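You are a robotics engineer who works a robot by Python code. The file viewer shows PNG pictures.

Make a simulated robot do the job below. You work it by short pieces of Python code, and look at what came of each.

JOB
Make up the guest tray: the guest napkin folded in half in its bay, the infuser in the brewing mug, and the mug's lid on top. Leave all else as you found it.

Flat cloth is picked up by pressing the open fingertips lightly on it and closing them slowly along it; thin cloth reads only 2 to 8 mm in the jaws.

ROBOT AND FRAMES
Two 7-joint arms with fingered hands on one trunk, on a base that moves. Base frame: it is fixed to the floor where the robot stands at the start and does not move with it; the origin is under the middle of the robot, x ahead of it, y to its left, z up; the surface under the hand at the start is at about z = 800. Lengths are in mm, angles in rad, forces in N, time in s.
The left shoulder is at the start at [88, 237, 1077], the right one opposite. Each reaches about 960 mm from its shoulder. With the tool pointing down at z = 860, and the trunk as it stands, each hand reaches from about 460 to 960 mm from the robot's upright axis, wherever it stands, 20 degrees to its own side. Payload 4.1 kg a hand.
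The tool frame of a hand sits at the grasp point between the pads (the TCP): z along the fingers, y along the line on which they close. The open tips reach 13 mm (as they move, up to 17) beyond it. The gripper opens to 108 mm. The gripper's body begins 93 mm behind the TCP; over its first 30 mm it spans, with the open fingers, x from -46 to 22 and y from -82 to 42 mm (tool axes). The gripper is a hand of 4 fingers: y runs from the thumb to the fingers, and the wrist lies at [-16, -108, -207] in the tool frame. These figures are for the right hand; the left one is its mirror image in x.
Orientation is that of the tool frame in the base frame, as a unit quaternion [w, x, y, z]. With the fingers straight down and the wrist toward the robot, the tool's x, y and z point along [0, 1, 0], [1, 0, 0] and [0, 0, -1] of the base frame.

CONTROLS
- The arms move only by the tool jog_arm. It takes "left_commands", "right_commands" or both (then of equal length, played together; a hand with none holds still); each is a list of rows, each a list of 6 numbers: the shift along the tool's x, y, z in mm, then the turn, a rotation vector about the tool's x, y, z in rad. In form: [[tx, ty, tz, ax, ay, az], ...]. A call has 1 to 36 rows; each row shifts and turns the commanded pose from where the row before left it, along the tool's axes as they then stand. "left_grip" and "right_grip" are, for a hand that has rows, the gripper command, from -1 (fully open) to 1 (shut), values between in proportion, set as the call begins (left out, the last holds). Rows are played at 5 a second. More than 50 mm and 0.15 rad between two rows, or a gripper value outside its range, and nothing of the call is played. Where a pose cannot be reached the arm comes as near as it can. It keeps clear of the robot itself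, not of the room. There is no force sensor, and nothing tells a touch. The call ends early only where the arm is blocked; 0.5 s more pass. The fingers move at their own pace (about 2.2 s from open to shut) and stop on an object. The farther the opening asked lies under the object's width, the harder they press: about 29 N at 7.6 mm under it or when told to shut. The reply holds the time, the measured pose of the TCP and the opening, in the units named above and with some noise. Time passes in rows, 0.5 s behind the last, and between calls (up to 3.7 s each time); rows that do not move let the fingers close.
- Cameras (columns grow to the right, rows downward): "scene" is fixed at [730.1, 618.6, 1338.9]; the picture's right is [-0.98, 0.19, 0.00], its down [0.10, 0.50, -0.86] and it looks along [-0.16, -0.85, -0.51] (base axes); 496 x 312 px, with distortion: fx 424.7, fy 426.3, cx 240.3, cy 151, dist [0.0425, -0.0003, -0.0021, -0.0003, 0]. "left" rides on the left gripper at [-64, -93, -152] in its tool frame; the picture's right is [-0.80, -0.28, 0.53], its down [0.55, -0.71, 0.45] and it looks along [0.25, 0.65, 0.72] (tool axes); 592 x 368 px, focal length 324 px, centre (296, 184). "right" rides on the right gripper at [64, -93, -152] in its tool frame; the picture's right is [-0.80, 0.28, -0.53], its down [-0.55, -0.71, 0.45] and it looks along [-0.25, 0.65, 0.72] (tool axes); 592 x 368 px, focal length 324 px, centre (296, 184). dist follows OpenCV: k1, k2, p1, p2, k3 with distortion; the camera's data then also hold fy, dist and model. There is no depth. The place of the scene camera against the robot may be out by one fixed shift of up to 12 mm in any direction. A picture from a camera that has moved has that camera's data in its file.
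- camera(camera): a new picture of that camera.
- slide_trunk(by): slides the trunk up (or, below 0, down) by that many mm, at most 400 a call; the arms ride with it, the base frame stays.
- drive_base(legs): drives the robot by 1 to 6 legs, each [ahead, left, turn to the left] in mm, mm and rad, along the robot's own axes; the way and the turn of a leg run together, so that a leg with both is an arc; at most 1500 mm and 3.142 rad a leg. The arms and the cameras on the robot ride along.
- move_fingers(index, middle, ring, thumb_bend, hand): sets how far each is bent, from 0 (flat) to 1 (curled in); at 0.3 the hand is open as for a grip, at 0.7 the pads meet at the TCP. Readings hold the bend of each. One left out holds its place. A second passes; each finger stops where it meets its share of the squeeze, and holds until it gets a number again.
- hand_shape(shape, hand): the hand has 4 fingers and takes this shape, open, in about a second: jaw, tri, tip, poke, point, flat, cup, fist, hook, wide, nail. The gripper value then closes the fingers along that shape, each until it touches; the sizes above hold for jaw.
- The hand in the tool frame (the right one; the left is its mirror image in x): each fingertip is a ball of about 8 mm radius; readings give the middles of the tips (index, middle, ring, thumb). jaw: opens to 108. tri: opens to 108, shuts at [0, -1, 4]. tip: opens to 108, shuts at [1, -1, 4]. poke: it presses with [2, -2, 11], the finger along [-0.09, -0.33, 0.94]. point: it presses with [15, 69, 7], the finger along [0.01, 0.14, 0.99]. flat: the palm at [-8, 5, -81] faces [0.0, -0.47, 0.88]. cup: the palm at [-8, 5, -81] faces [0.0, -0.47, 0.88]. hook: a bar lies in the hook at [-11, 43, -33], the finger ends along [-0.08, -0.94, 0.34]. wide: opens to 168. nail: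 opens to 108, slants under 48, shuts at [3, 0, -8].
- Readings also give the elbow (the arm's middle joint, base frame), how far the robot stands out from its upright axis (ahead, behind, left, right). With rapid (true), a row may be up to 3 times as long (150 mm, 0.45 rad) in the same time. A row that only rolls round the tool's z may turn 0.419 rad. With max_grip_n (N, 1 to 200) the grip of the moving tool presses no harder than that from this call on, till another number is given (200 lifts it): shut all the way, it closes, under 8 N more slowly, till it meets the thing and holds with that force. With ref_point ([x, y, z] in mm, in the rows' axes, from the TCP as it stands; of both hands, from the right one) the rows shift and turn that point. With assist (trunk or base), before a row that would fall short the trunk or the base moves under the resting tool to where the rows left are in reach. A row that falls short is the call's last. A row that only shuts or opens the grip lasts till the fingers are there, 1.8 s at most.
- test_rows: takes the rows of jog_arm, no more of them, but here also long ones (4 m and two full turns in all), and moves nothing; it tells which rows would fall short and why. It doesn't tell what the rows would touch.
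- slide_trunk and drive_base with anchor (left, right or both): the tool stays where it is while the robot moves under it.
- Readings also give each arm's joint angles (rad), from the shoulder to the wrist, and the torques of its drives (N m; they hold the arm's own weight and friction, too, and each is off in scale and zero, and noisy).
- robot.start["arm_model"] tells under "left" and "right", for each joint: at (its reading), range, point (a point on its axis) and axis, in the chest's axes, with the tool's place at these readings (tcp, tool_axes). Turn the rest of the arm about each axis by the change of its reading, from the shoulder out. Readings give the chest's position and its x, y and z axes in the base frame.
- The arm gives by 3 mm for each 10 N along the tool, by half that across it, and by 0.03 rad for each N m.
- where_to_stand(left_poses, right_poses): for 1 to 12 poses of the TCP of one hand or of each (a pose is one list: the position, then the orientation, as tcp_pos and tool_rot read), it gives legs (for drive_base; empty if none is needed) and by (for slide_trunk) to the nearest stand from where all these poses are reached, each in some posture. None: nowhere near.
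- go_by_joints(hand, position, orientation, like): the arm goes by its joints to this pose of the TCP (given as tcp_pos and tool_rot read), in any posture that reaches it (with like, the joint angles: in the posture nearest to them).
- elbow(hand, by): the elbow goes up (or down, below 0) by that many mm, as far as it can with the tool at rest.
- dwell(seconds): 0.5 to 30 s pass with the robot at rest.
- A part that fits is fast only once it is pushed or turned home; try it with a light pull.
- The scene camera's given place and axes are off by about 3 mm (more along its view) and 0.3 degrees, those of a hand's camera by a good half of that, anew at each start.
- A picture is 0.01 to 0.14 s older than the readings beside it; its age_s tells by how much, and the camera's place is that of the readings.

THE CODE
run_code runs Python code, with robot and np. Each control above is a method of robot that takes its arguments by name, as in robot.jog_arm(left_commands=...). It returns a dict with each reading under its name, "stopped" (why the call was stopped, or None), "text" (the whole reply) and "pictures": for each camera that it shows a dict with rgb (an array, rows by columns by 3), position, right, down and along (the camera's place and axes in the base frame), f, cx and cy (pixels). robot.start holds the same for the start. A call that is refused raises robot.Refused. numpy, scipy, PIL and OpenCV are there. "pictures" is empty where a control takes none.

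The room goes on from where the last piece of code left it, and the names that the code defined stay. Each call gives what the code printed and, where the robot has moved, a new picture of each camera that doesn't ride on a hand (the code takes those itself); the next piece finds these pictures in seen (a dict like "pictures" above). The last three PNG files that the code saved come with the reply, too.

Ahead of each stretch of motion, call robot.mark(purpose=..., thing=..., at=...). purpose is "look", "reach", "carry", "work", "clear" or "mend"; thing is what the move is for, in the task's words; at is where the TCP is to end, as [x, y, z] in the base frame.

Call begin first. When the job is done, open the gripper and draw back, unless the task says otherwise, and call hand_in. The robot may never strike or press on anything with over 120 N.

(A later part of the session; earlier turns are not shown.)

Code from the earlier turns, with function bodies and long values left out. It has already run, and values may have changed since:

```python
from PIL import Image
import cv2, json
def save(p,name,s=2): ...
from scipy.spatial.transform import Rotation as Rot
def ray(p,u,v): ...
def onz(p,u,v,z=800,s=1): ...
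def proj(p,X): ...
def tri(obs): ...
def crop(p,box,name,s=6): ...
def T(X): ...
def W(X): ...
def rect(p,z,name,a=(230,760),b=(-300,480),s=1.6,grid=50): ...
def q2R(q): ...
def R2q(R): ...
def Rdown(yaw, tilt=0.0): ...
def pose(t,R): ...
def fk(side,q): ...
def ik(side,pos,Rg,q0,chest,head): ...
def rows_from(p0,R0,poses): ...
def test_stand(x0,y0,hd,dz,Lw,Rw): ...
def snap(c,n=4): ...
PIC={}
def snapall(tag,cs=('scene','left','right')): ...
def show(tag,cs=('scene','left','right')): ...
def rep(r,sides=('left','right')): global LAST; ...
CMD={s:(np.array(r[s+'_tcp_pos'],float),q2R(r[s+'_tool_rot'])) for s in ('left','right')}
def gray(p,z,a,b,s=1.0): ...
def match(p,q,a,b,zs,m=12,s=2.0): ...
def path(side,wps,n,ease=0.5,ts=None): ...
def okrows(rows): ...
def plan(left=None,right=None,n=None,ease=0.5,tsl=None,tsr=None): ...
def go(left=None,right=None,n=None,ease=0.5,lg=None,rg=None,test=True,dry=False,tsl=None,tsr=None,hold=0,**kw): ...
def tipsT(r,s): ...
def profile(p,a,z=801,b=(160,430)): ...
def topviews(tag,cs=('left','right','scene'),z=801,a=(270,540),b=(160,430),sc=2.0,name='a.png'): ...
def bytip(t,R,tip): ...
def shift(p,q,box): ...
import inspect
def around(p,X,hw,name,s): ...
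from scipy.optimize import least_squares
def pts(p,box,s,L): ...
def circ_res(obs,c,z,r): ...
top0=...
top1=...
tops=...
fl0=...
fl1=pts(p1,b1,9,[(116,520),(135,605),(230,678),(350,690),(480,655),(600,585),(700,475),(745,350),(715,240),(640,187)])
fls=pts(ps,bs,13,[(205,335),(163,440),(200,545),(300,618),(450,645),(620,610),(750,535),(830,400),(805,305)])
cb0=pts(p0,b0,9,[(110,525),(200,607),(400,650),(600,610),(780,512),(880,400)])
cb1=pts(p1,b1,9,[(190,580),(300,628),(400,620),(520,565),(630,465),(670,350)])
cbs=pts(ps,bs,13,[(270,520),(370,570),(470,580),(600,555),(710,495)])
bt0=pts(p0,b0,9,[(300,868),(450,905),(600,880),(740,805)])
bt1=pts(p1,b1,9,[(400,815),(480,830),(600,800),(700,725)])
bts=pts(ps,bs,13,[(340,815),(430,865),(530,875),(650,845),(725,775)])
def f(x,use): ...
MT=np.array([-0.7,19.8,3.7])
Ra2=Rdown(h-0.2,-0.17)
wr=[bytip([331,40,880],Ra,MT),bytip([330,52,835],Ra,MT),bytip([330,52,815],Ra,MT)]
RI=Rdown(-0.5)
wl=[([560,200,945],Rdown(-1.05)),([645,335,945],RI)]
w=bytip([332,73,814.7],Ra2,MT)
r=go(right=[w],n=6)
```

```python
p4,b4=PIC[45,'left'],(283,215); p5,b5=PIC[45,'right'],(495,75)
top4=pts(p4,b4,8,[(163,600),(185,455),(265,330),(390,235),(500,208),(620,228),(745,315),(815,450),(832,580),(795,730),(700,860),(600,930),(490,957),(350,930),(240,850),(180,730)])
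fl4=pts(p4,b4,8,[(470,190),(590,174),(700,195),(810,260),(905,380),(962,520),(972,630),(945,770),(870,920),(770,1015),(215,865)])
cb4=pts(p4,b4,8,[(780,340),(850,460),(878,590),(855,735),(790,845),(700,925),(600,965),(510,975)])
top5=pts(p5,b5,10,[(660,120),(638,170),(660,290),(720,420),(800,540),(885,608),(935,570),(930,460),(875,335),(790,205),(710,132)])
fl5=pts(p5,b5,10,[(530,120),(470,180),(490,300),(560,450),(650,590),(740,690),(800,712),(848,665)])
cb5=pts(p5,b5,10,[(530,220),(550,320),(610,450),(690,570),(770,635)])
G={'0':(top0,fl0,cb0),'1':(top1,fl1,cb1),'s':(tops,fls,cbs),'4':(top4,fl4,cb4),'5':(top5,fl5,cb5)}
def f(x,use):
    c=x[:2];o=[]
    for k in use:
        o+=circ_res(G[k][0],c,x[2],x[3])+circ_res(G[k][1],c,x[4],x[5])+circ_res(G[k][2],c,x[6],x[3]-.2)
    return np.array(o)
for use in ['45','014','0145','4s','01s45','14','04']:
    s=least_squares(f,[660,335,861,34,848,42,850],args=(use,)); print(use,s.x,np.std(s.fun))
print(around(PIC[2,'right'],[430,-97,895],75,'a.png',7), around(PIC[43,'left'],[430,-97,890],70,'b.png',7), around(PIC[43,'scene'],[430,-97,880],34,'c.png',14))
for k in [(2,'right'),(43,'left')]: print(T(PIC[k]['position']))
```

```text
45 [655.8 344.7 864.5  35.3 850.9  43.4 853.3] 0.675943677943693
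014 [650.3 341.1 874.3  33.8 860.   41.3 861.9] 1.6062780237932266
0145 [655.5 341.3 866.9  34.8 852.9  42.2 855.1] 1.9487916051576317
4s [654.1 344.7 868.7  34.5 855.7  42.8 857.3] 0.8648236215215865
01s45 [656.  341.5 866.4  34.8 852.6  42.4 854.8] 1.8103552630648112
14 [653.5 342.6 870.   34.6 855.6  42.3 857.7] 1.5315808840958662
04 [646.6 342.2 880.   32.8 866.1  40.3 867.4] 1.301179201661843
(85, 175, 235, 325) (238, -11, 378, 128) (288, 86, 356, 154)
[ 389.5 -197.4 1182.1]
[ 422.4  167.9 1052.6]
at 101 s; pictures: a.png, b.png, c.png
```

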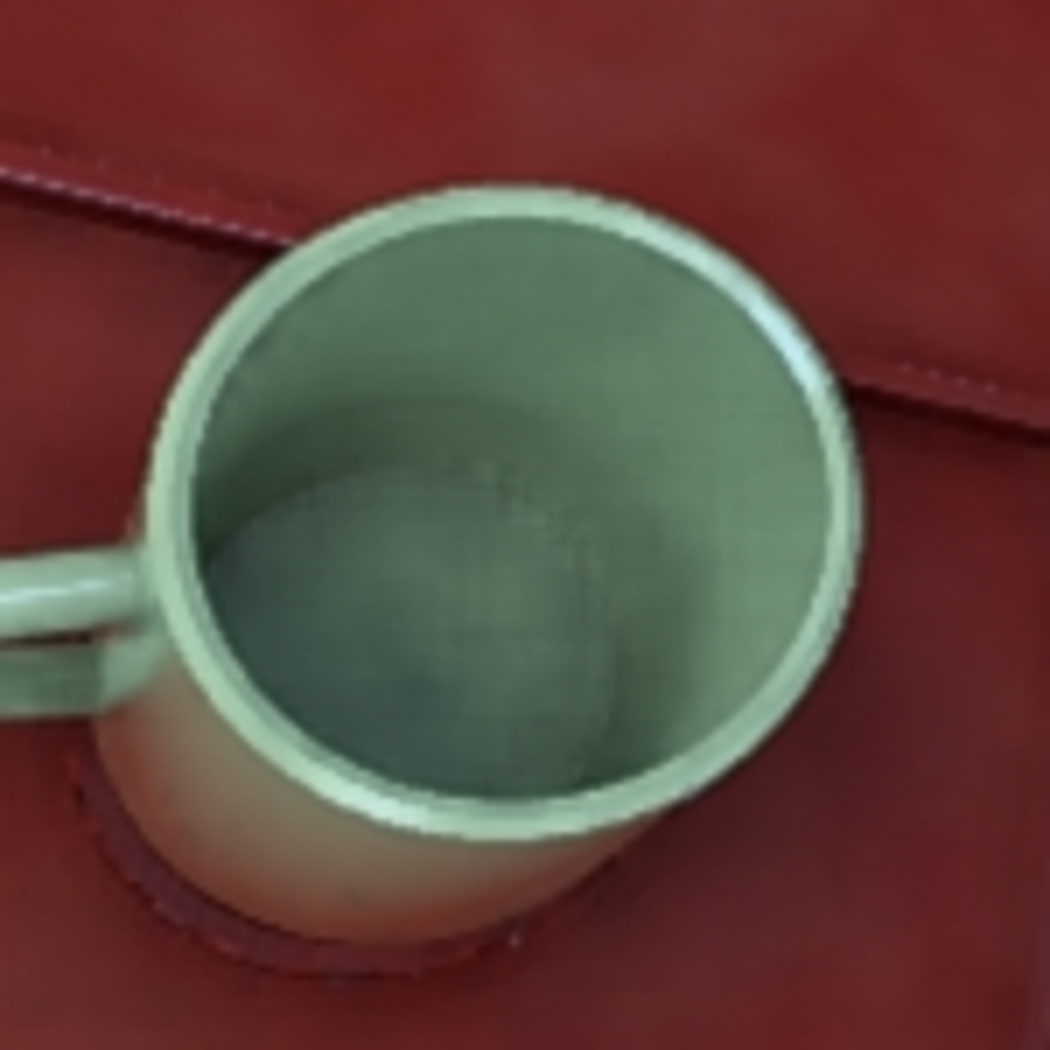

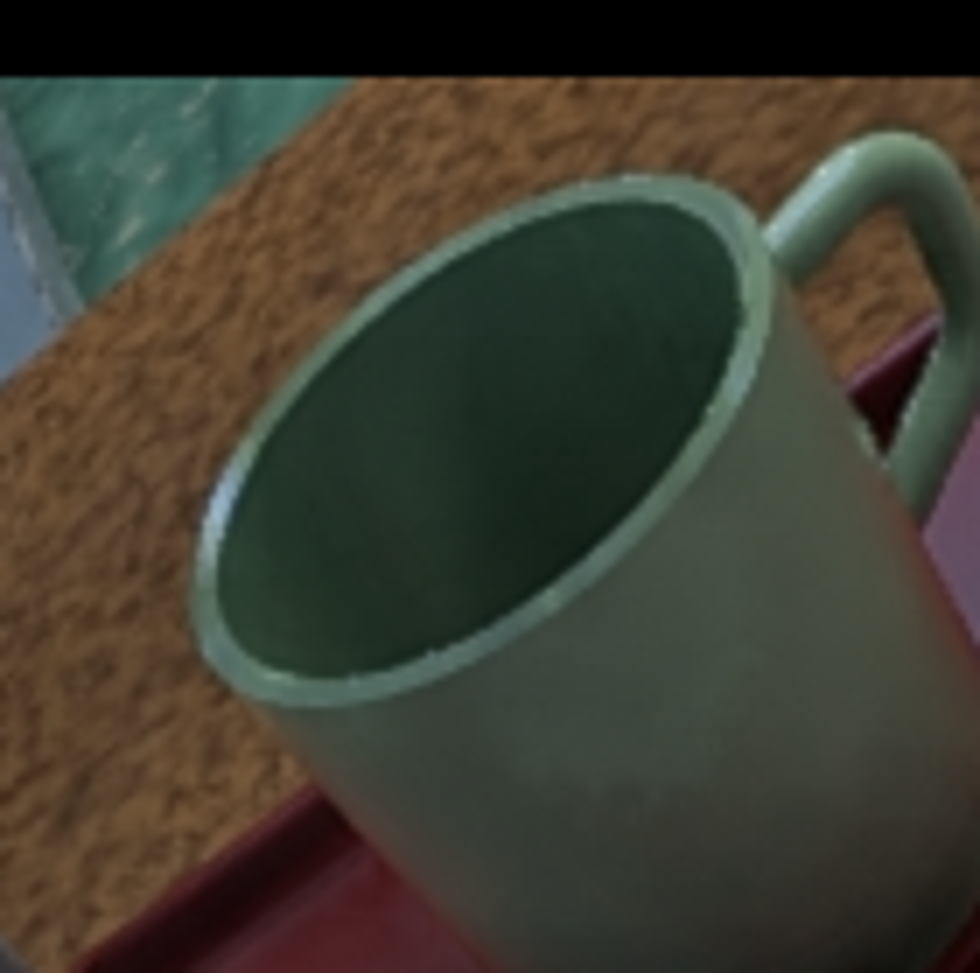

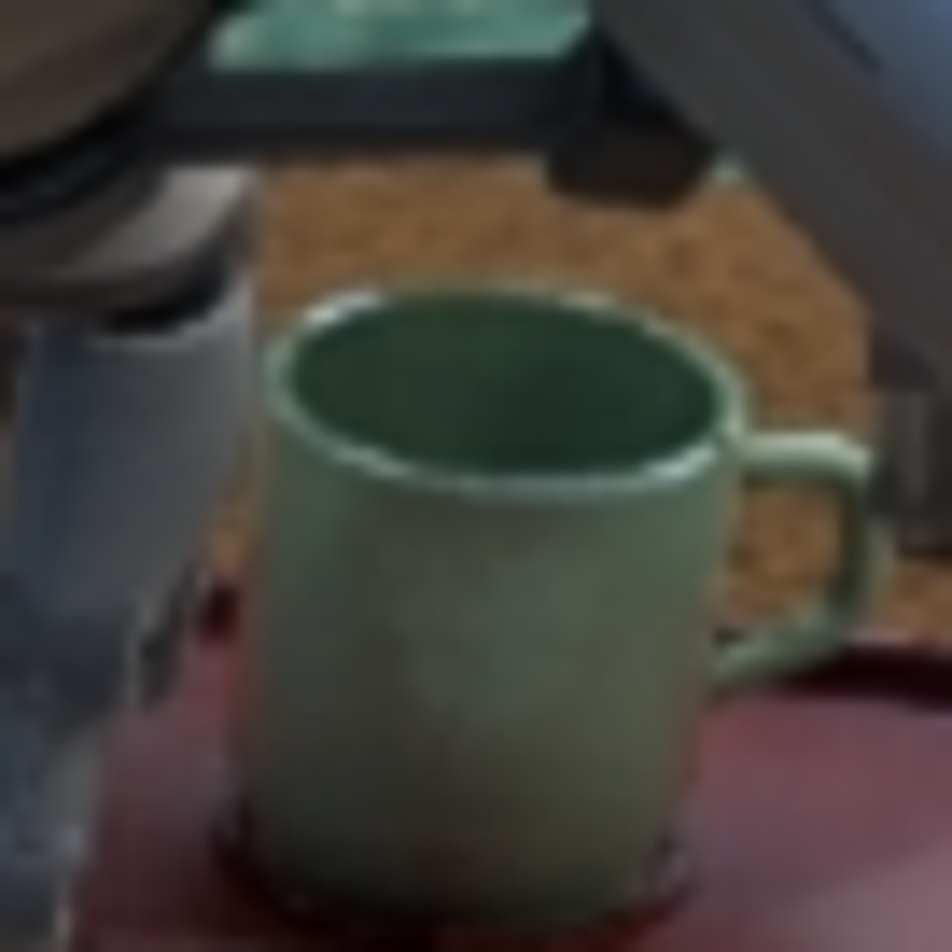

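```python
def ballov(p,r,side,box,name,s=10,rad=8):
    im=Image.fromarray(np.asarray(p['rgb']).astype(np.uint8)).crop(box); im=np.array(im.resize((im.width*s,im.height*s),Image.BICUBIC))
    for t in W(tipsT(r,side)):
        d=t-p['position'];D=np.linalg.norm(d);d/=D;e1=np.cross(d,[0,0,1.]);e1/=np.linalg.norm(e1);e2=np.cross(d,e1)
        th=np.linspace(0,2*np.pi,60);P=t+rad*(np.outer(np.cos(th),e1)+np.outer(np.sin(th),e2))
        uv=(proj(p,P)-box[:2]+.5)*s-.5
        for q in uv: cv2.circle(im,(int(q[0]),int(q[1])),1,(255,255,0),-1)
    Image.fromarray(im).save(name)
ballov(PIC[45,'left'],LAST,'left',(240,140,330,220),'a.png')
ballov(PIC[45,'right'],LAST,'right',(250,180,340,310),'b.png',8)
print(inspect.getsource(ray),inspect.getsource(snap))
```

```text
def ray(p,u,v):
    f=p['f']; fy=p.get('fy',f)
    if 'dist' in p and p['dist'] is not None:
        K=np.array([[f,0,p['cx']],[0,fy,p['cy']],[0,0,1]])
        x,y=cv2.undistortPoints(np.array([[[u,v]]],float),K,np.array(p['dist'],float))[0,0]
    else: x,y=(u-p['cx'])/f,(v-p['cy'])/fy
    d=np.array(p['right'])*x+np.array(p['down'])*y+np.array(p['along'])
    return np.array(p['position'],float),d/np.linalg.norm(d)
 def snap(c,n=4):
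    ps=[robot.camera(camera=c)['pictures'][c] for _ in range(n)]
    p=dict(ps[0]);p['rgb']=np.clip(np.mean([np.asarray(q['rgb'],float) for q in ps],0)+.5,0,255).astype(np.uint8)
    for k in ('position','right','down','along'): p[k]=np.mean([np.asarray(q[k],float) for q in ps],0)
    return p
at 101 s; pictures: a.png, b.png
```

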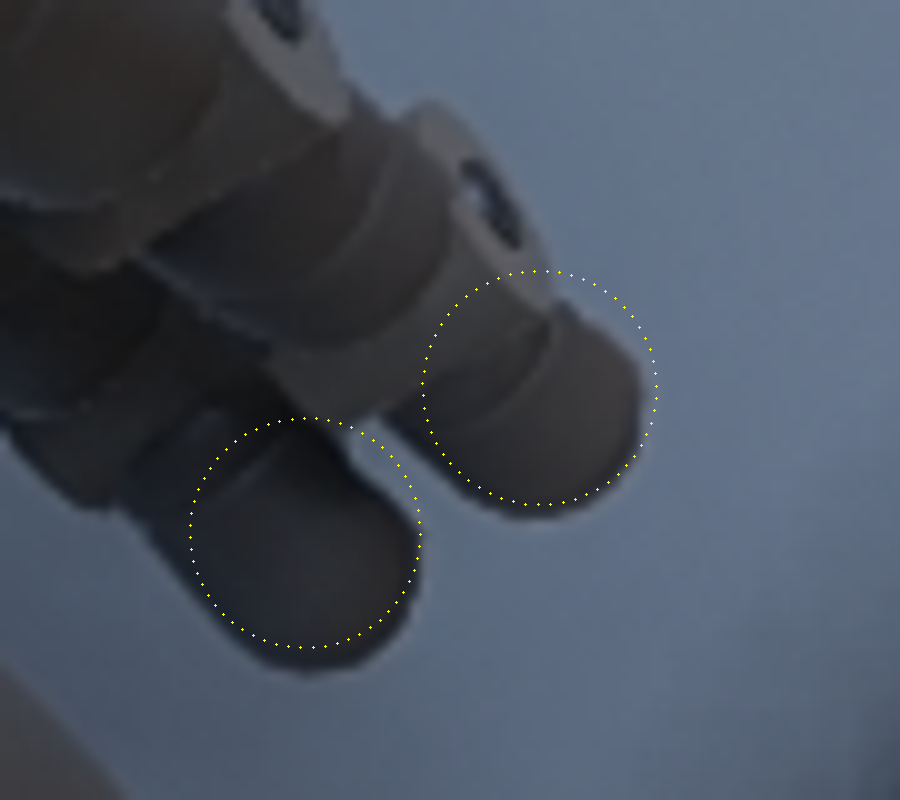

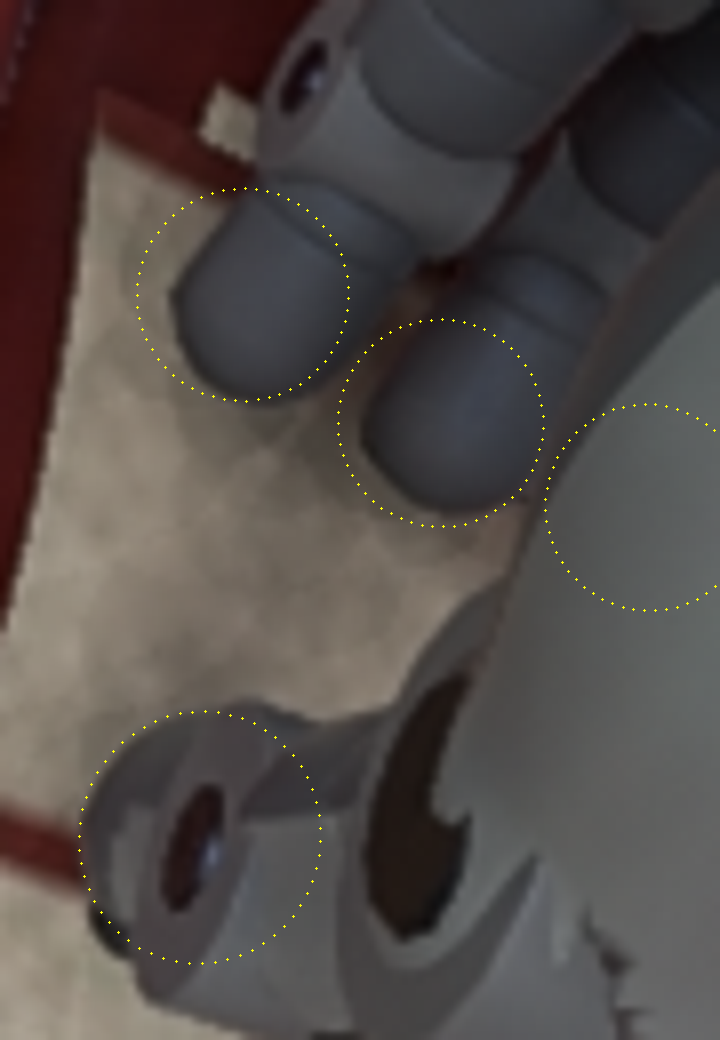

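```python
for k in [(0,'right'),(1,'right'),(2,'right'),(16,'left'),(43,'right'),(35,'right'),(45,'scene')]:
    p=PIC[k]; print(k,T(p['position']),proj(p,W(np.array([[628,-46,810.]]))))
print(around(PIC[0,'right'],[628,-46,812],50,'a.png',9), around(PIC[1,'right'],[628,-46,812],50,'b.png',9), around(PIC[45,'scene'],[628,-46,812],24,'c.png',18))
```

```text
(0, 'right') [ 559.6  -18.4 1202.6] [[146.1 348.6]]
(1, 'right') [ 518.9 -143.5 1203.3] [[108.7 231. ]]
(2, 'right') [ 389.5 -197.4 1182.1] [[301.  262.9]]
(16, 'left') [437.4 291.4 987.4] [[119.5  73.7]]
(43, 'right') [ 255.1 -121.5 1067.9] [[462.1 380.9]]
(35, 'right') [ 255.  -121.4 1067.1] [[463. 382.]]
(45, 'scene') [ 433.3  853.2 1338.9] [[238.3 147.1]]
(96, 298, 196, 398) (58, 180, 158, 280) (214, 122, 262, 170)
at 101 s; pictures: a.png, b.png, c.png
```

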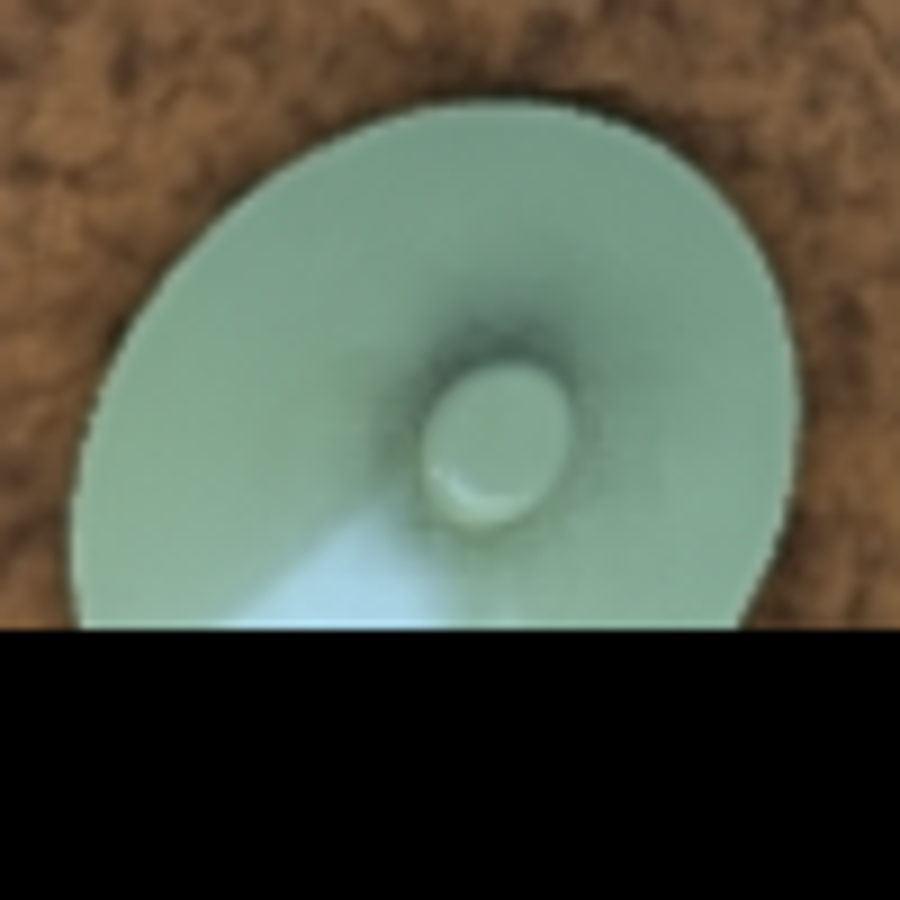

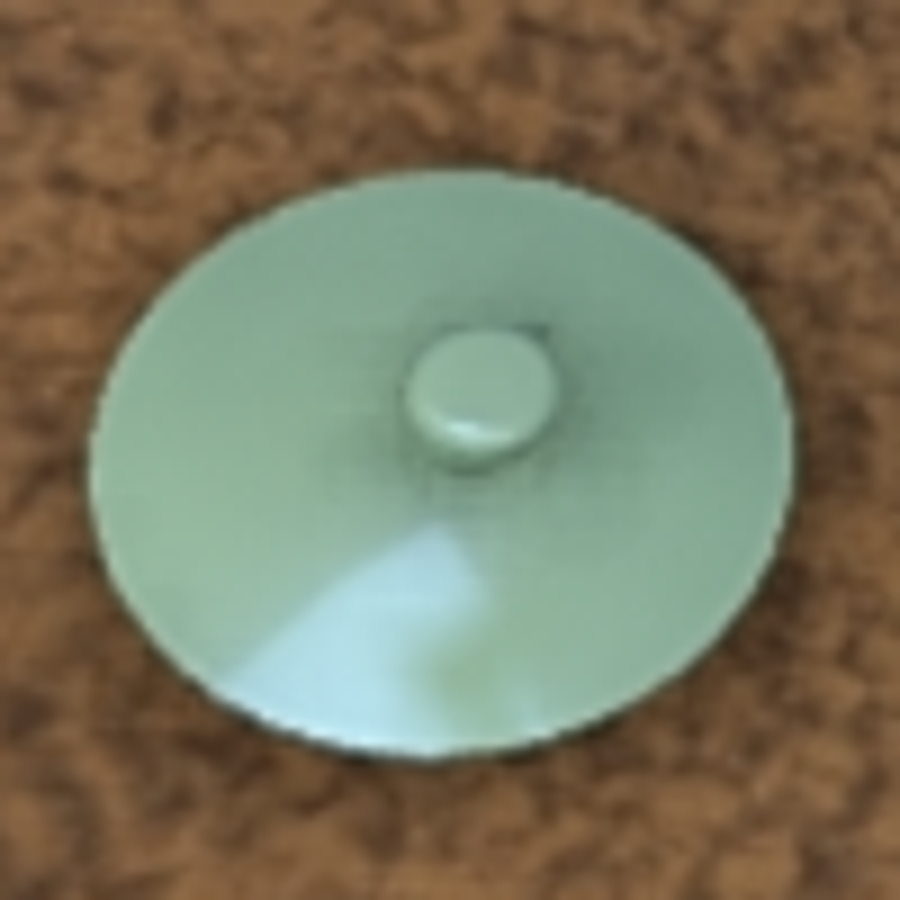

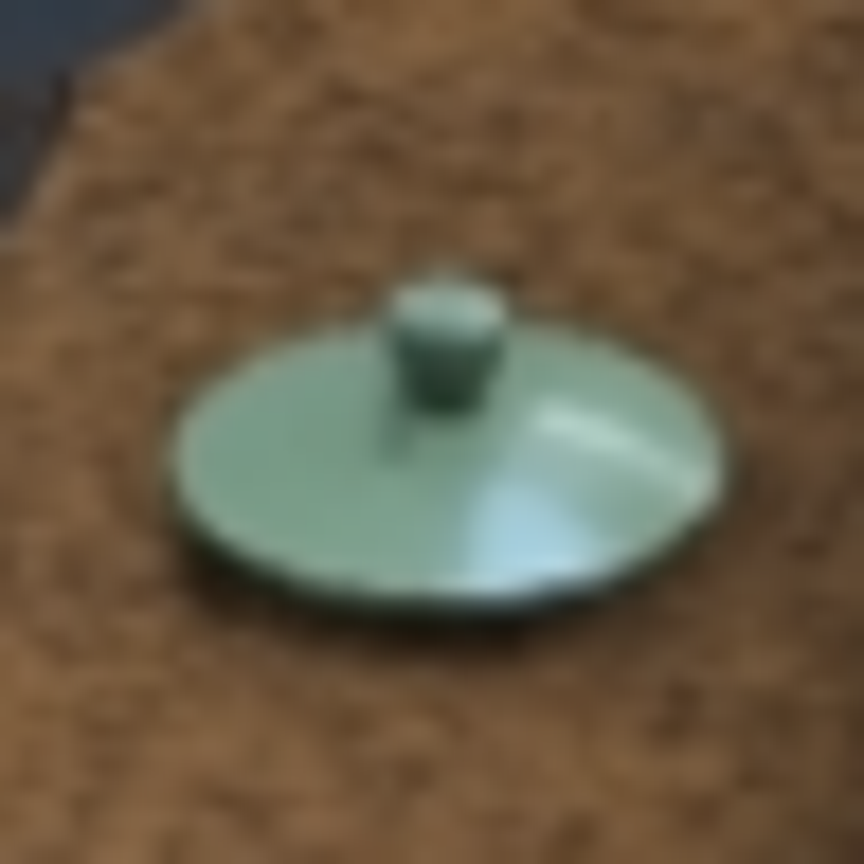

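```python
OBS=[] # (picture key, object circle name, [(u,v)...])
def add(key,name,box,s,L): OBS.append((key,name,np.array([(box[0]+(u+.5)/s-.5,box[1]+(v+.5)/s-.5) for u,v in L])))
def addraw(key,name,o): OBS.append((key,name,np.array([(u,v) for _,u,v in o])))
for key,k in [((0,'left'),'0'),((1,'left'),'1'),((43,'scene'),'s'),((45,'left'),'4'),((45,'right'),'5')]:
    for nm,o in zip(('itop','ifl','icb'),G[k]): addraw(key,nm,o)
addraw((0,'left'),'ibt',bt0);addraw((1,'left'),'ibt',bt1);addraw((43,'scene'),'ibt',bts)
add((45,'right'),'ibt',b5,10,[(120,420),(115,470),(125,530)])
add((2,'right'),'mo',(85,175),7,[(147,500),(175,380),(260,268),(380,203),(510,183),(650,210),(770,290),(845,400),(863,510),(835,630),(750,748),(640,818),(500,840),(350,810),(230,725),(165,610)])
add((2,'right'),'mi',(85,175),7,[(190,500),(220,385),(300,285),(400,232),(510,216),(640,240),(750,315),(815,420),(830,515),(800,625),(720,727),(620,785),(500,800),(370,772),(265,695),(205,595)])
add((43,'left'),'mo',(238,-11),7,[(192,590),(215,490),(290,370),(400,268),(520,200),(640,175),(730,195),(772,270),(750,380),(670,500),(560,608),(440,678),(320,708),(230,685)])
add((43,'left'),'mi',(238,-11),7,[(217,585),(245,480),(320,365),(420,277),(530,220),(630,200),(710,222),(744,290),(715,395),(640,497),(540,590),(430,652),(320,680),(245,650)])
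add((43,'scene'),'mi',(288,86),14,[(288,372),(330,325),(420,295),(520,295),(630,325),(715,400),(670,450),(540,475),(420,460),(320,420)])
add((0,'right'),'lo',(96,298),9,[(72,540),(95,400),(170,275),(280,175),(400,115),(510,99),(620,120),(720,190),(785,300),(801,410),(785,520),(745,615)])
add((1,'right'),'lo',(58,180),9,[(88,470),(115,360),(200,258),(320,192),(460,168),(600,192),(720,270),(785,380),(794,470),(760,575),(660,690),(540,745),(420,758),(280,728),(160,650),(105,560)])
add((45,'scene'),'lo',(214,122),18,[(172,460),(220,380),(320,330),(560,325),(670,375),(728,465),(680,545),(570,595),(440,608),(300,585),(205,525)])
add((0,'right'),'lk',(96,298),9,[(423,455),(445,395),(510,361),(558,382),(571,430),(545,495),(485,527),(440,508)])
add((1,'right'),'lk',(58,180),9,[(406,395),(430,345),(485,327),(535,345),(558,390),(535,437),(475,458),(425,437)])
add((45,'scene'),'lk',(214,122),18,[(388,320),(410,287),(447,280),(490,290),(506,325)])
FT=[('left',PIC[45,'left'],W(tipsT(LAST,'left'))[0],(-0.8,1.8)),('left',PIC[45,'left'],W(tipsT(LAST,'left'))[1],(0,2.2)),('right',PIC[45,'right'],W(tipsT(LAST,'right'))[0],(2.2,0.5)),('right',PIC[45,'right'],W(tipsT(LAST,'right'))[1],(1.8,-0.5))]
def corr(p,c,e=None):
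    Rm=np.stack([p['right'],p['down'],p['along']],1); q=dict(p); c=np.array(c)+(0 if e is None else np.array(e))
    q['position']=p['position']+Rm@c[:3]; Rn=Rm@Rot.from_rotvec(c[3:]).as_matrix(); q['right'],q['down'],q['along']=Rn.T; return q
NAMES={'itop':('inf',867,34.5),'ifl':('inf',853,42.5),'icb':('inf',855,34.3),'ibt':('inf',801,28),'mo':('mug',897,40.5),'mi':('mug',897,36.5),'lo':('lid',808,37.5),'lk':('lid',830,7.5)}
C0={'inf':(655,343),'mug':(430,-97),'lid':(628,-46)}
def run_ba(OBS,verbose=True):
    keys=sorted({o[0] for o in OBS},key=str); nms=list(NAMES); obs=list(C0); cams=['left','right','scene']
    def unpack(x):
        i=0;C={};Z={};CM={};E={}
        for o in obs: C[o]=x[i:i+2];i+=2
        for n_ in nms: Z[n_]=x[i:i+2];i+=2
        for c in cams: CM[c]=x[i:i+6];i+=6
        for k in keys: E[k]=x[i:i+6];i+=6
        return C,Z,CM,E
    x0=np.r_[np.ravel([C0[o] for o in obs]),np.ravel([NAMES[n_][1:] for n_ in nms]),np.zeros(18+6*len(keys))]
    RAYS={id(o):np.array([np.stack([PIC[o[0]][k] for k in('right','down','along')])@ray(PIC[o[0]],u,v)[1] for u,v in o[2]]) for o in OBS}
    def res(x):
        C,Z,CM,E=unpack(x);out=[]
        for o in OBS:
            key,nm,uv=o;p=corr(PIC[key],CM[key[1]],E[key]);D=T(RAYS[id(o)]@np.stack([p['right'],p['down'],p['along']]));O=T(p['position'])
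            z,r=Z[nm];c=C[NAMES[nm][0]];X=O+D*((z-O[2])/D[:,2:]);n=X[:,:2]-c;rr=np.linalg.norm(n,axis=1,keepdims=True);n=n/rr
            Y=np.c_[c+n*r,np.full(len(n),z)];t=np.c_[-n[:,1],n[:,0],np.zeros(len(n))];m=np.cross(D,t);m/=np.linalg.norm(m,axis=1,keepdims=True)
            e=np.abs(((Y-O)*m).sum(1))*np.sign(rr[:,0]-r)/np.linalg.norm(Y-O,axis=1)*p['f']
            out+=list(e/(1.5 if nm=='ibt' else .7))
        for s_,p,X,d in FT: out+=list((proj(corr(p,CM[s_]),X[None])[0]-proj(p,X[None])[0]-d)/1.0)
        for c in cams: out+=list(CM[c]/(np.array([7,7,7,.005,.005,.005]) if c=='scene' else np.array([1.7,1.7,2.5,.003,.003,.003])))
        for k in keys: out+=list(E[k]/(np.array([.01]*3+[1e-5]*3) if k[1]=='scene' else np.array([.7]*3+[.002]*3)*(2 if k[0]<3 else 1)))
        out+=[(Z['ibt'][0]-801)/1.0,(Z['icb'][1]-Z['itop'][1]+.2)/.2,(Z['mo'][0]-Z['mi'][0])/.7]
        return np.array(out)
    s=least_squares(res,x0,x_scale='jac');C,Z,CM,E=unpack(s.x);sd=np.sqrt(np.diag(np.linalg.pinv(s.jac.T@s.jac)));SC,SZ,_,_=unpack(sd)
    if verbose:
        print('rms',np.std(s.fun))
        for o in obs: print(o,C[o],SC[o])
        for n_ in nms: print(n_,Z[n_],SZ[n_])
        for c in cams: print(c,CM[c][:3],CM[c][3:]*1000)
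    return C,Z,CM,E
C,Z,CM,E=run_ba(OBS)
```

```text
rms 0.39466723665488096
inf [656.6 342.6] [1.2 0.8]
mug [429.1 -93.7] [1.  1.5]
lid [626.9 -45.1] [1.3 1.6]
itop [866.7  34.3] [1.4 0.2]
ifl [852.9  42.5] [1.4 0.3]
icb [854.8  34.3] [1.4 0.3]
ibt [801.   30.1] [0.9 1.4]
mo [900.1  41.1] [1.4 0.3]
mi [900.   36.7] [1.4 0.2]
lo [810.4  38.2] [1.8 0.3]
lk [832.2   7.9] [1.9 0.2]
left [ 0.1 -1.2  5. ] [-0.2  0.1  0.9]
right [-1.1 -0.4 -2.1] [-0.6  0.7  0.1]
scene [-0.3 -0.7 -0.1] [-1.4  0.6  0.5]
at 101 s; pictures: none, as the robot has not moved
```

```python
pI=T(W([656.6,342.6,866.0])-2.5*RI[:,0])
RL=Rdown(0.7)
p0=T(CMD['right'][0])
wr=[(p0+[0,0,35],CMD['right'][1]),([385,50,925],Rdown(1.25,-0.1)),([520,5,935],Rdown(0.9)),([615,-45,895],RL)]
wl=[(pI+[-1,-1,35],RI),(pI,RI)]
go(right=wr+[([627,-45,832],RL),([620,-60,900],RL),([560,-250,960],RL)],dry=True)
robot.mark(purpose='reach',thing='infuser',at=W(pI).tolist())
r=go(left=wl,right=wr,rg=0.25,n=16); print(tipsT(LAST,'left'))
snapall(46); show(46)
```

```text
TEST 22 every row is in reach
right fingertips at the last pose, as now bent (base frame): [[435.0, -433.0, 957.0], [442.0, -451.0, 957.0], [447.0, -467.0, 961.0], [400.0, -454.0, 958.0]]
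rows 16
t 104.6 stopped None base [-86.1, -101.1, -0.001] chest [-80.1, -99.7, 1068.0]
left T [655.4 340.7 866.4] err [-0.   0.3  0.4] roterr [0.001, -0.001, -0.0] w 91.8 bend [0.36, 0.36, 0.95, 0.37]
   tips [[-9.2, 53.8, 5.1], [10.4, 54.1, 3.9], [26.5, -7.4, -59.9], [5.8, -52.9, 2.6]] q [1.318, 0.733, -1.028, 1.178, 1.571, -1.052, -0.258] tau [28.98, 10.48, 9.8, 0.62, -0.78, 0.44, -0.04] elb [ 217.2  401.4 1052.5]
right T [614.1 -44.3 896.2] err [-0.9  0.7  1.2] roterr [0.002, 0.001, 0.0] w 39.7 bend [0.55, 0.55, 0.55, 0.56]
   tips [[8.7, 27.8, 3.9], [-9.9, 27.6, 3.9], [-27.8, 28.1, 1.0], [-2.2, -27.9, 2.8]] q [1.206, 1.117, -0.953, 1.81, -1.946, 1.196, -2.466] tau [22.71, 9.67, 12.2, -0.2, 0.28, -0.71, 0.0] elb [ 486.1 -458.  1080.1]
[[698.2 306.9 861.3]
 [707.8 323.9 862.6]
 [661.5 367.5 926.3]
 [611.7 371.2 863.8]]
at 105 s; pictures: scene, scene.png, left.png, right.png
```

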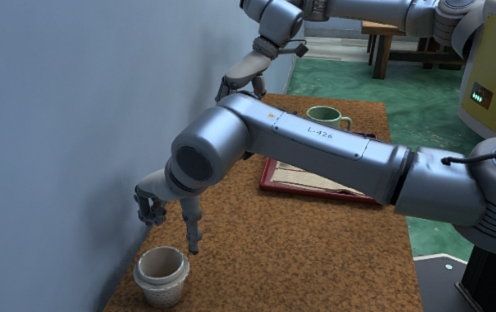

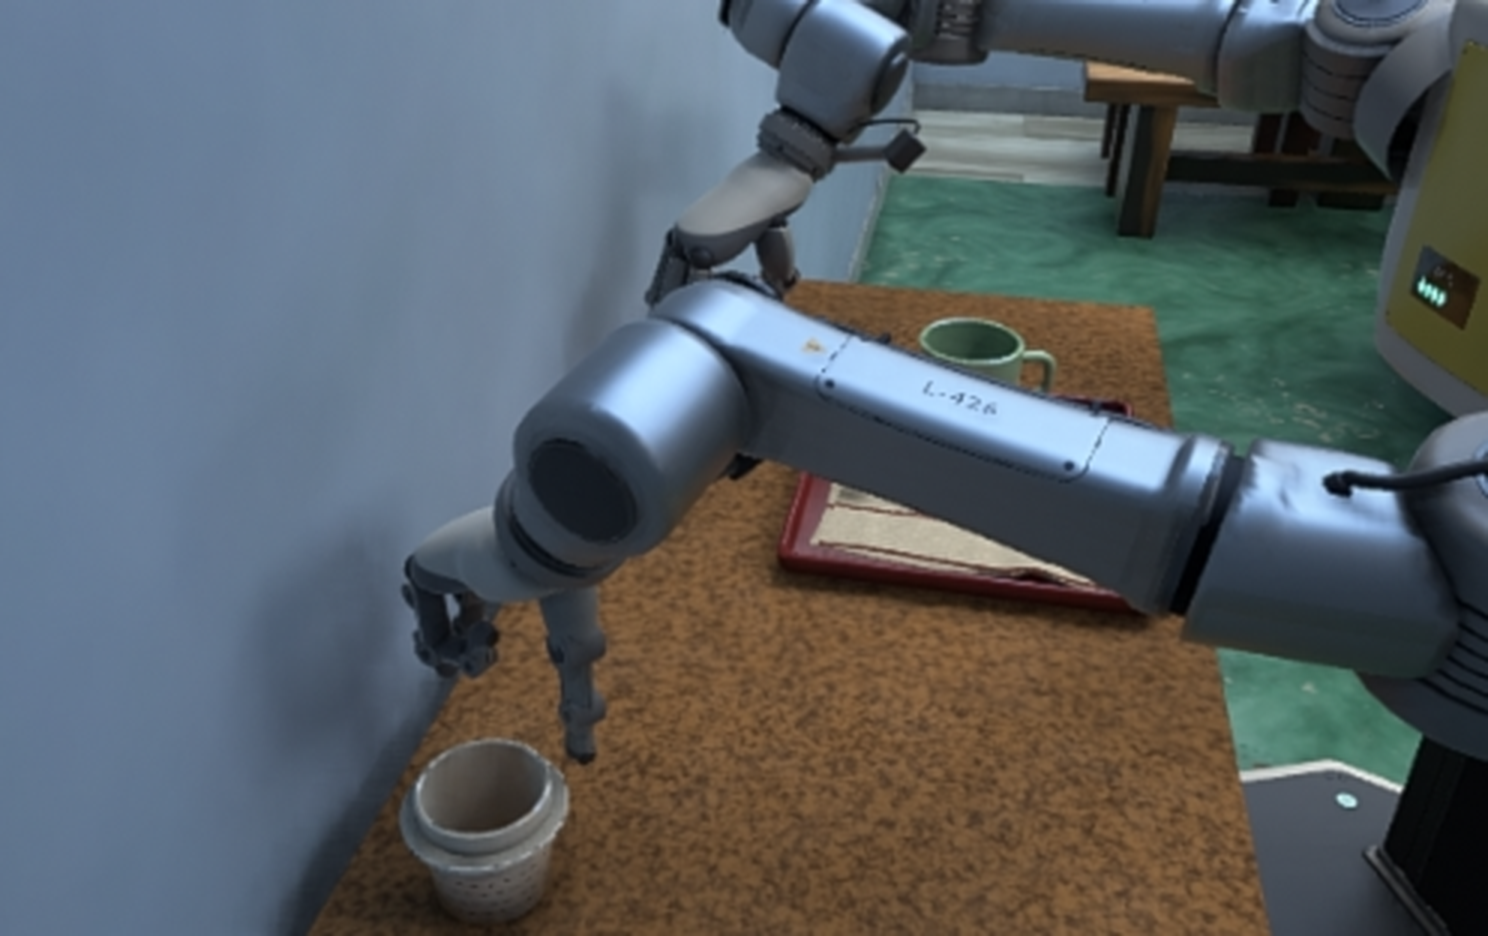

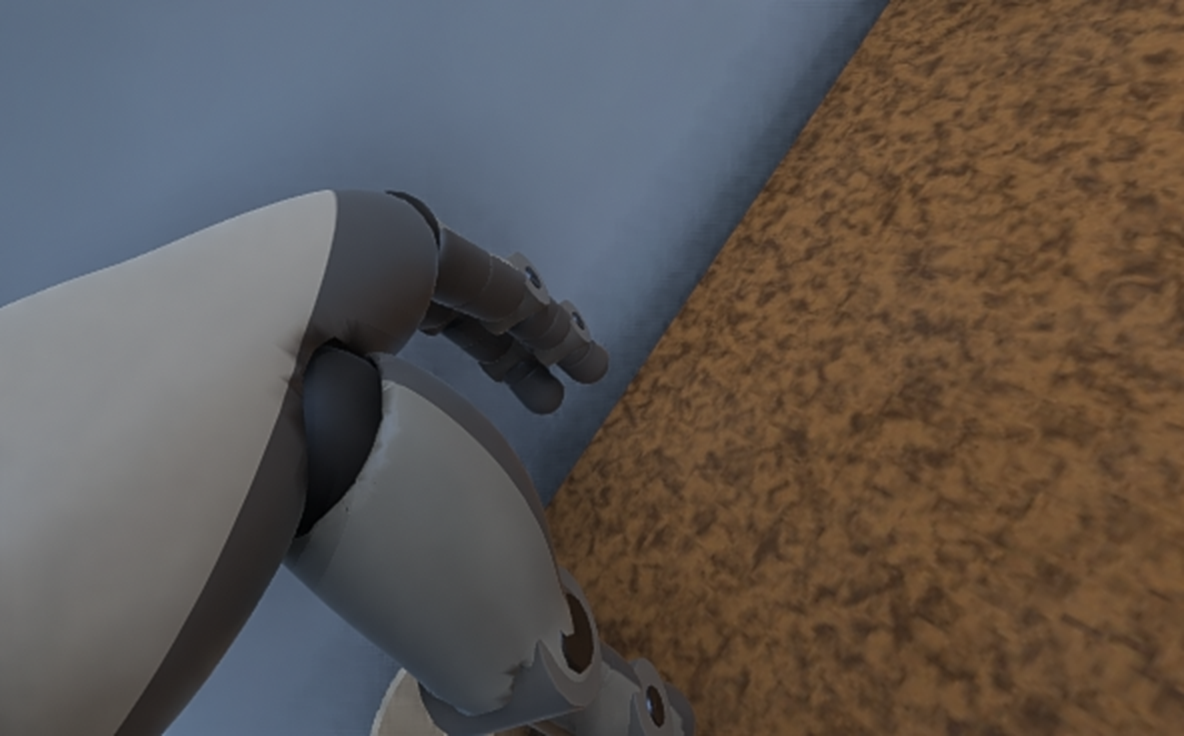

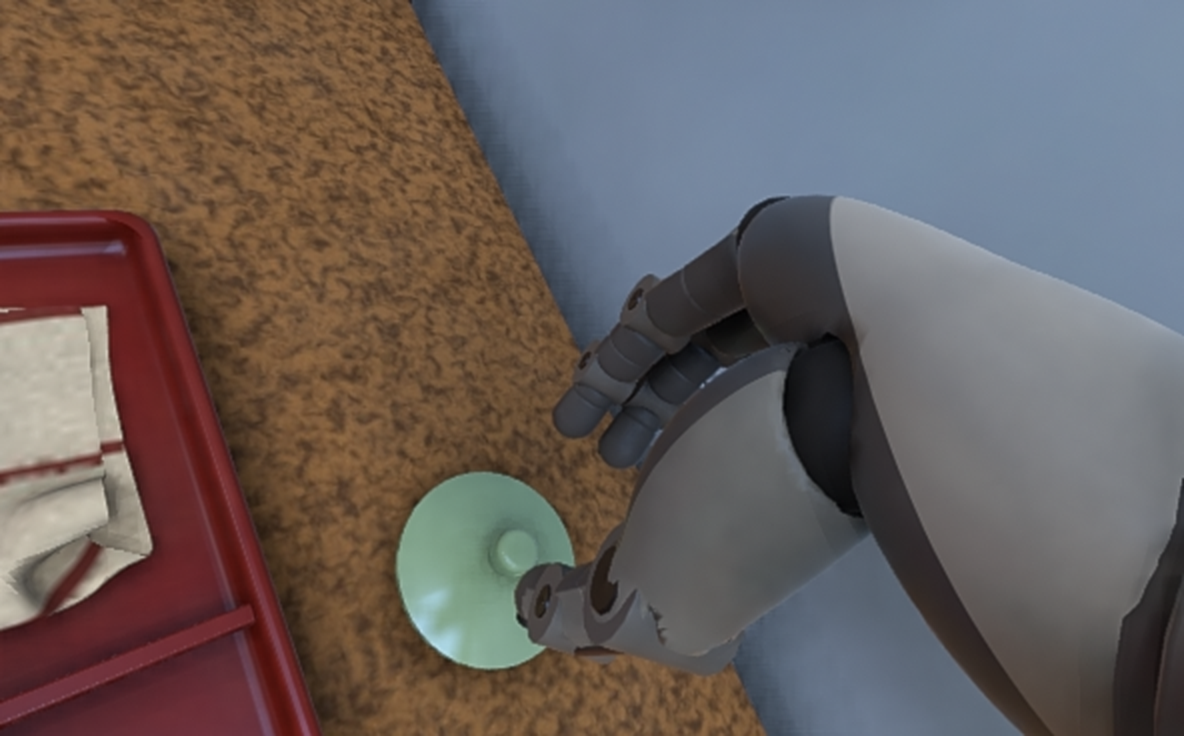

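```python
print(r['text'][:1500])
sv=dict(CMD); CMD['left']=(W([645,335,945.]),RI)
PSx=path('left',wl,16,0.5,None); print(np.array([T(p) for p,_ in PSx])); CMD.update(sv)
crop(PIC[46,'scene'],(120,200,220,312),'a.png',9)
crop(PIC[46,'left'],(160,290,360,368),'b.png',6)
```

```text
t: 104.6
left_tcp_pos: [736.2, 60.1, 866.4]
left_tool_rot: [0.0, 0.944, 0.33, 0.001]
left_gripper_width: 91.8
left_shape: tri
left_bend: [0.36, 0.36, 0.95, 0.37]
left_fingertips: [[-9.2, 53.8, 5.1], [10.4, 54.1, 3.9], [26.5, -7.4, -59.9], [5.8, -52.9, 2.6]]
left_joint angles: [1.318, 0.733, -1.028, 1.178, 1.571, -1.052, -0.258]
left_joint torques: [28.98, 10.48, 9.8, 0.62, -0.78, 0.44, -0.04]
left_elbow: [355.8, 285.8, 1052.5]
right_tcp_pos: [548.9, -278.8, 896.2]
right_tool_rot: [-0.001, 0.593, 0.806, 0.001]
right_gripper_width: 39.7
right_shape: jaw
right_bend: [0.55, 0.55, 0.55, 0.56]
right_fingertips: [[8.7, 27.8, 3.9], [-9.9, 27.6, 3.9], [-27.8, 28.1, 1.0], [-2.2, -27.9, 2.8]]
right_joint angles: [1.206, 1.117, -0.953, 1.81, -1.946, 1.196, -2.466]
right_joint torques: [22.71, 9.67, 12.2, -0.2, 0.28, -0.71, 0.0]
right_elbow: [270.6, -610.6, 1080.1]
left joints allow a turn about the tool's z of: [0.349, -2.269]
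right joints allow a turn about the tool's z of: [5.934, -0.349]
trunk travel left (down, up): [-575.0, 365.0]
robot x, y, heading: [-86.1, -101.1, -0.001]
stands out: [886.0, 289.0, 465.0, 585.0]
chest position: [-80.1, -99.7, 1068.0]
chest axes: [[1.0, -0.002, -0.005], [0.002, 1.0, 0.0003], [0.005, -0.0003, 1.0]]
[[645.9 335.4 942.2]
 [647.  335.9 938.5]
 [648.3 336.5 934.2]
 [649.7 337.1 929.3]
 [651.  337.7 923.9]
 [652.2 338.2 918.2]
 [653.3 338.7 912.2]
 [654.  339.1 906. ]
 [654.5 339.5 899.9]
 [654.7 339.7 893.8]
 [655.  339.9 887.9]
 [655.2 340.1 882.4]
 [655.3 340.3 877.3]
 [655.4 340.4 872.8]
 [655.4 340.4 869. ]
 [655.4 340.4 866. ]]
at 105 s; pictures: a.png, b.png
```

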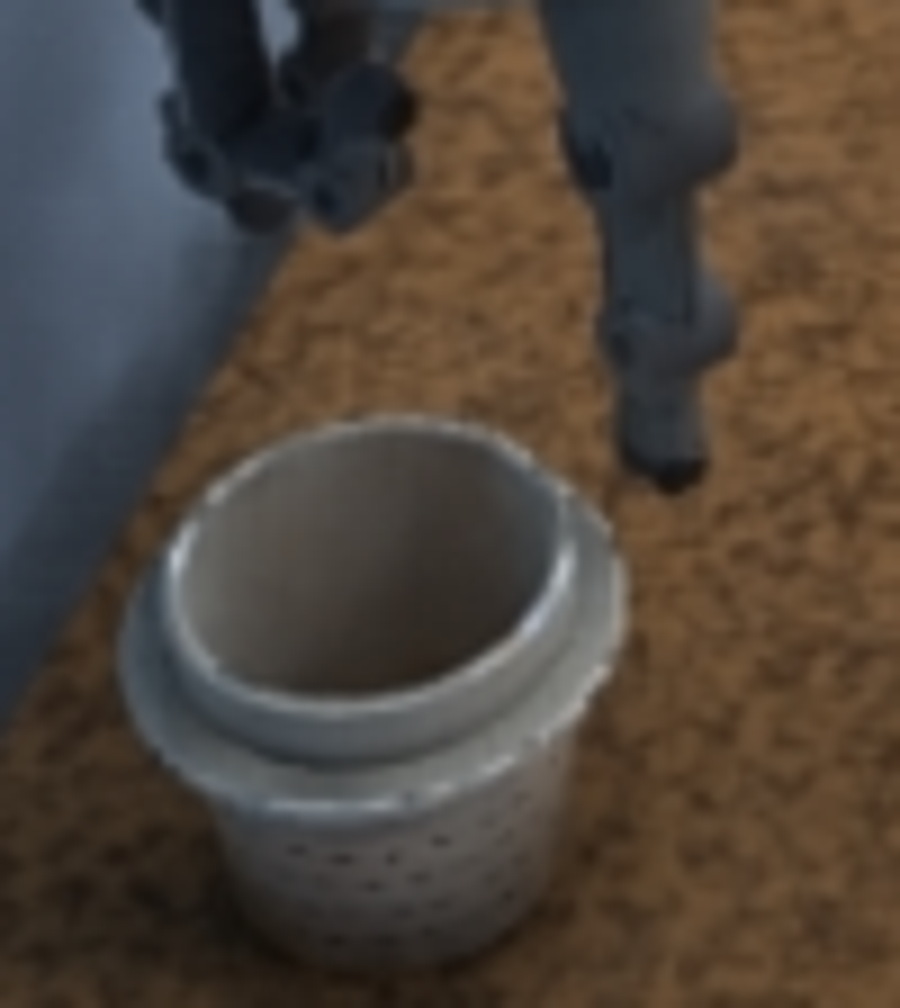

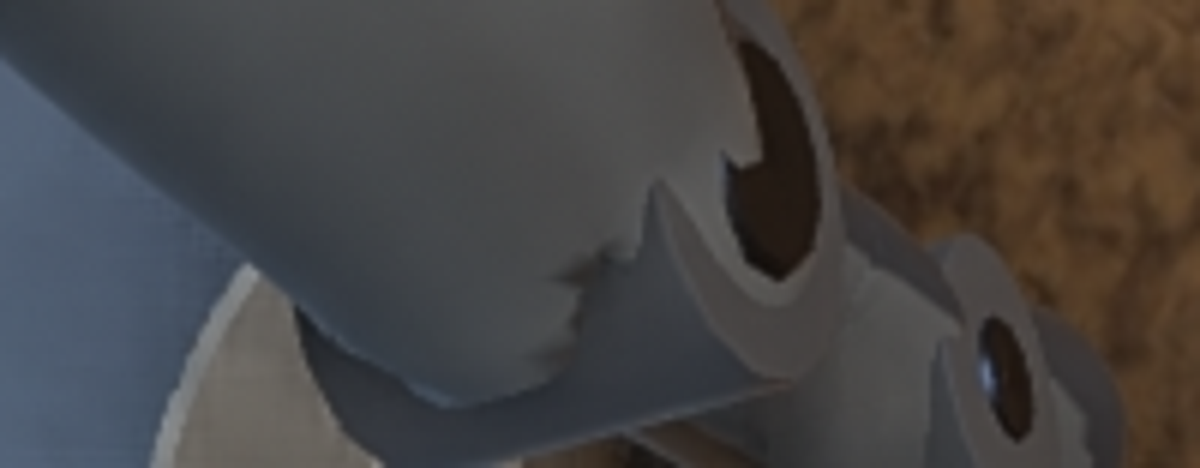

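```python
def cp(key): return corr(PIC[key],CM[key[1]])
def fitc(L,x0,fixz=True):
    # L: list of (key, box, s, points, z, r)
    def f(x):
        o=[]
        for key,box,s,P,z,r_ in L: o+=circ_res(pts(cp(key),box,s,P),x[:2],z+(0 if fixz else x[2]),r_)
        return np.array(o)
    s=least_squares(f,list(x0)+([] if fixz else [0.])); print(s.x,'rms',np.std(s.fun).round(2)); return s.x
Ls=[((46,'scene'),(120,200),9,[(165,590),(205,495),(300,432),(400,413),(500,435),(565,500),(575,565),(530,640),(440,697),(330,717),(230,697),(180,645)],866.7,34.3),
    ((46,'scene'),(120,200),9,[(150,570),(118,655),(150,745),(230,800),(330,818),(450,795),(560,730),(622,640),(620,560)],852.9,42.5)]
Ll=[((46,'left'),(160,290),6,[(250,263),(205,325),(172,395),(152,465)],866.7,34.3)]
fitc(Ls,(655,410)); fitc(Ls+Ll,(655,410)); fitc(Ls+Ll,(655,410),False)
print(around(PIC[46,'right'],[627,-45,815],60,'a.png',8))
crop(PIC[46,'right'],(0,90,180,368),'b.png',4)
```

```text
[649.3 415.5] rms 0.33
[649.1 415.4] rms 0.37
[649.5 414.9  -0.7] rms 0.33
(188, 216, 308, 336)
at 105 s; pictures: a.png, b.png
```

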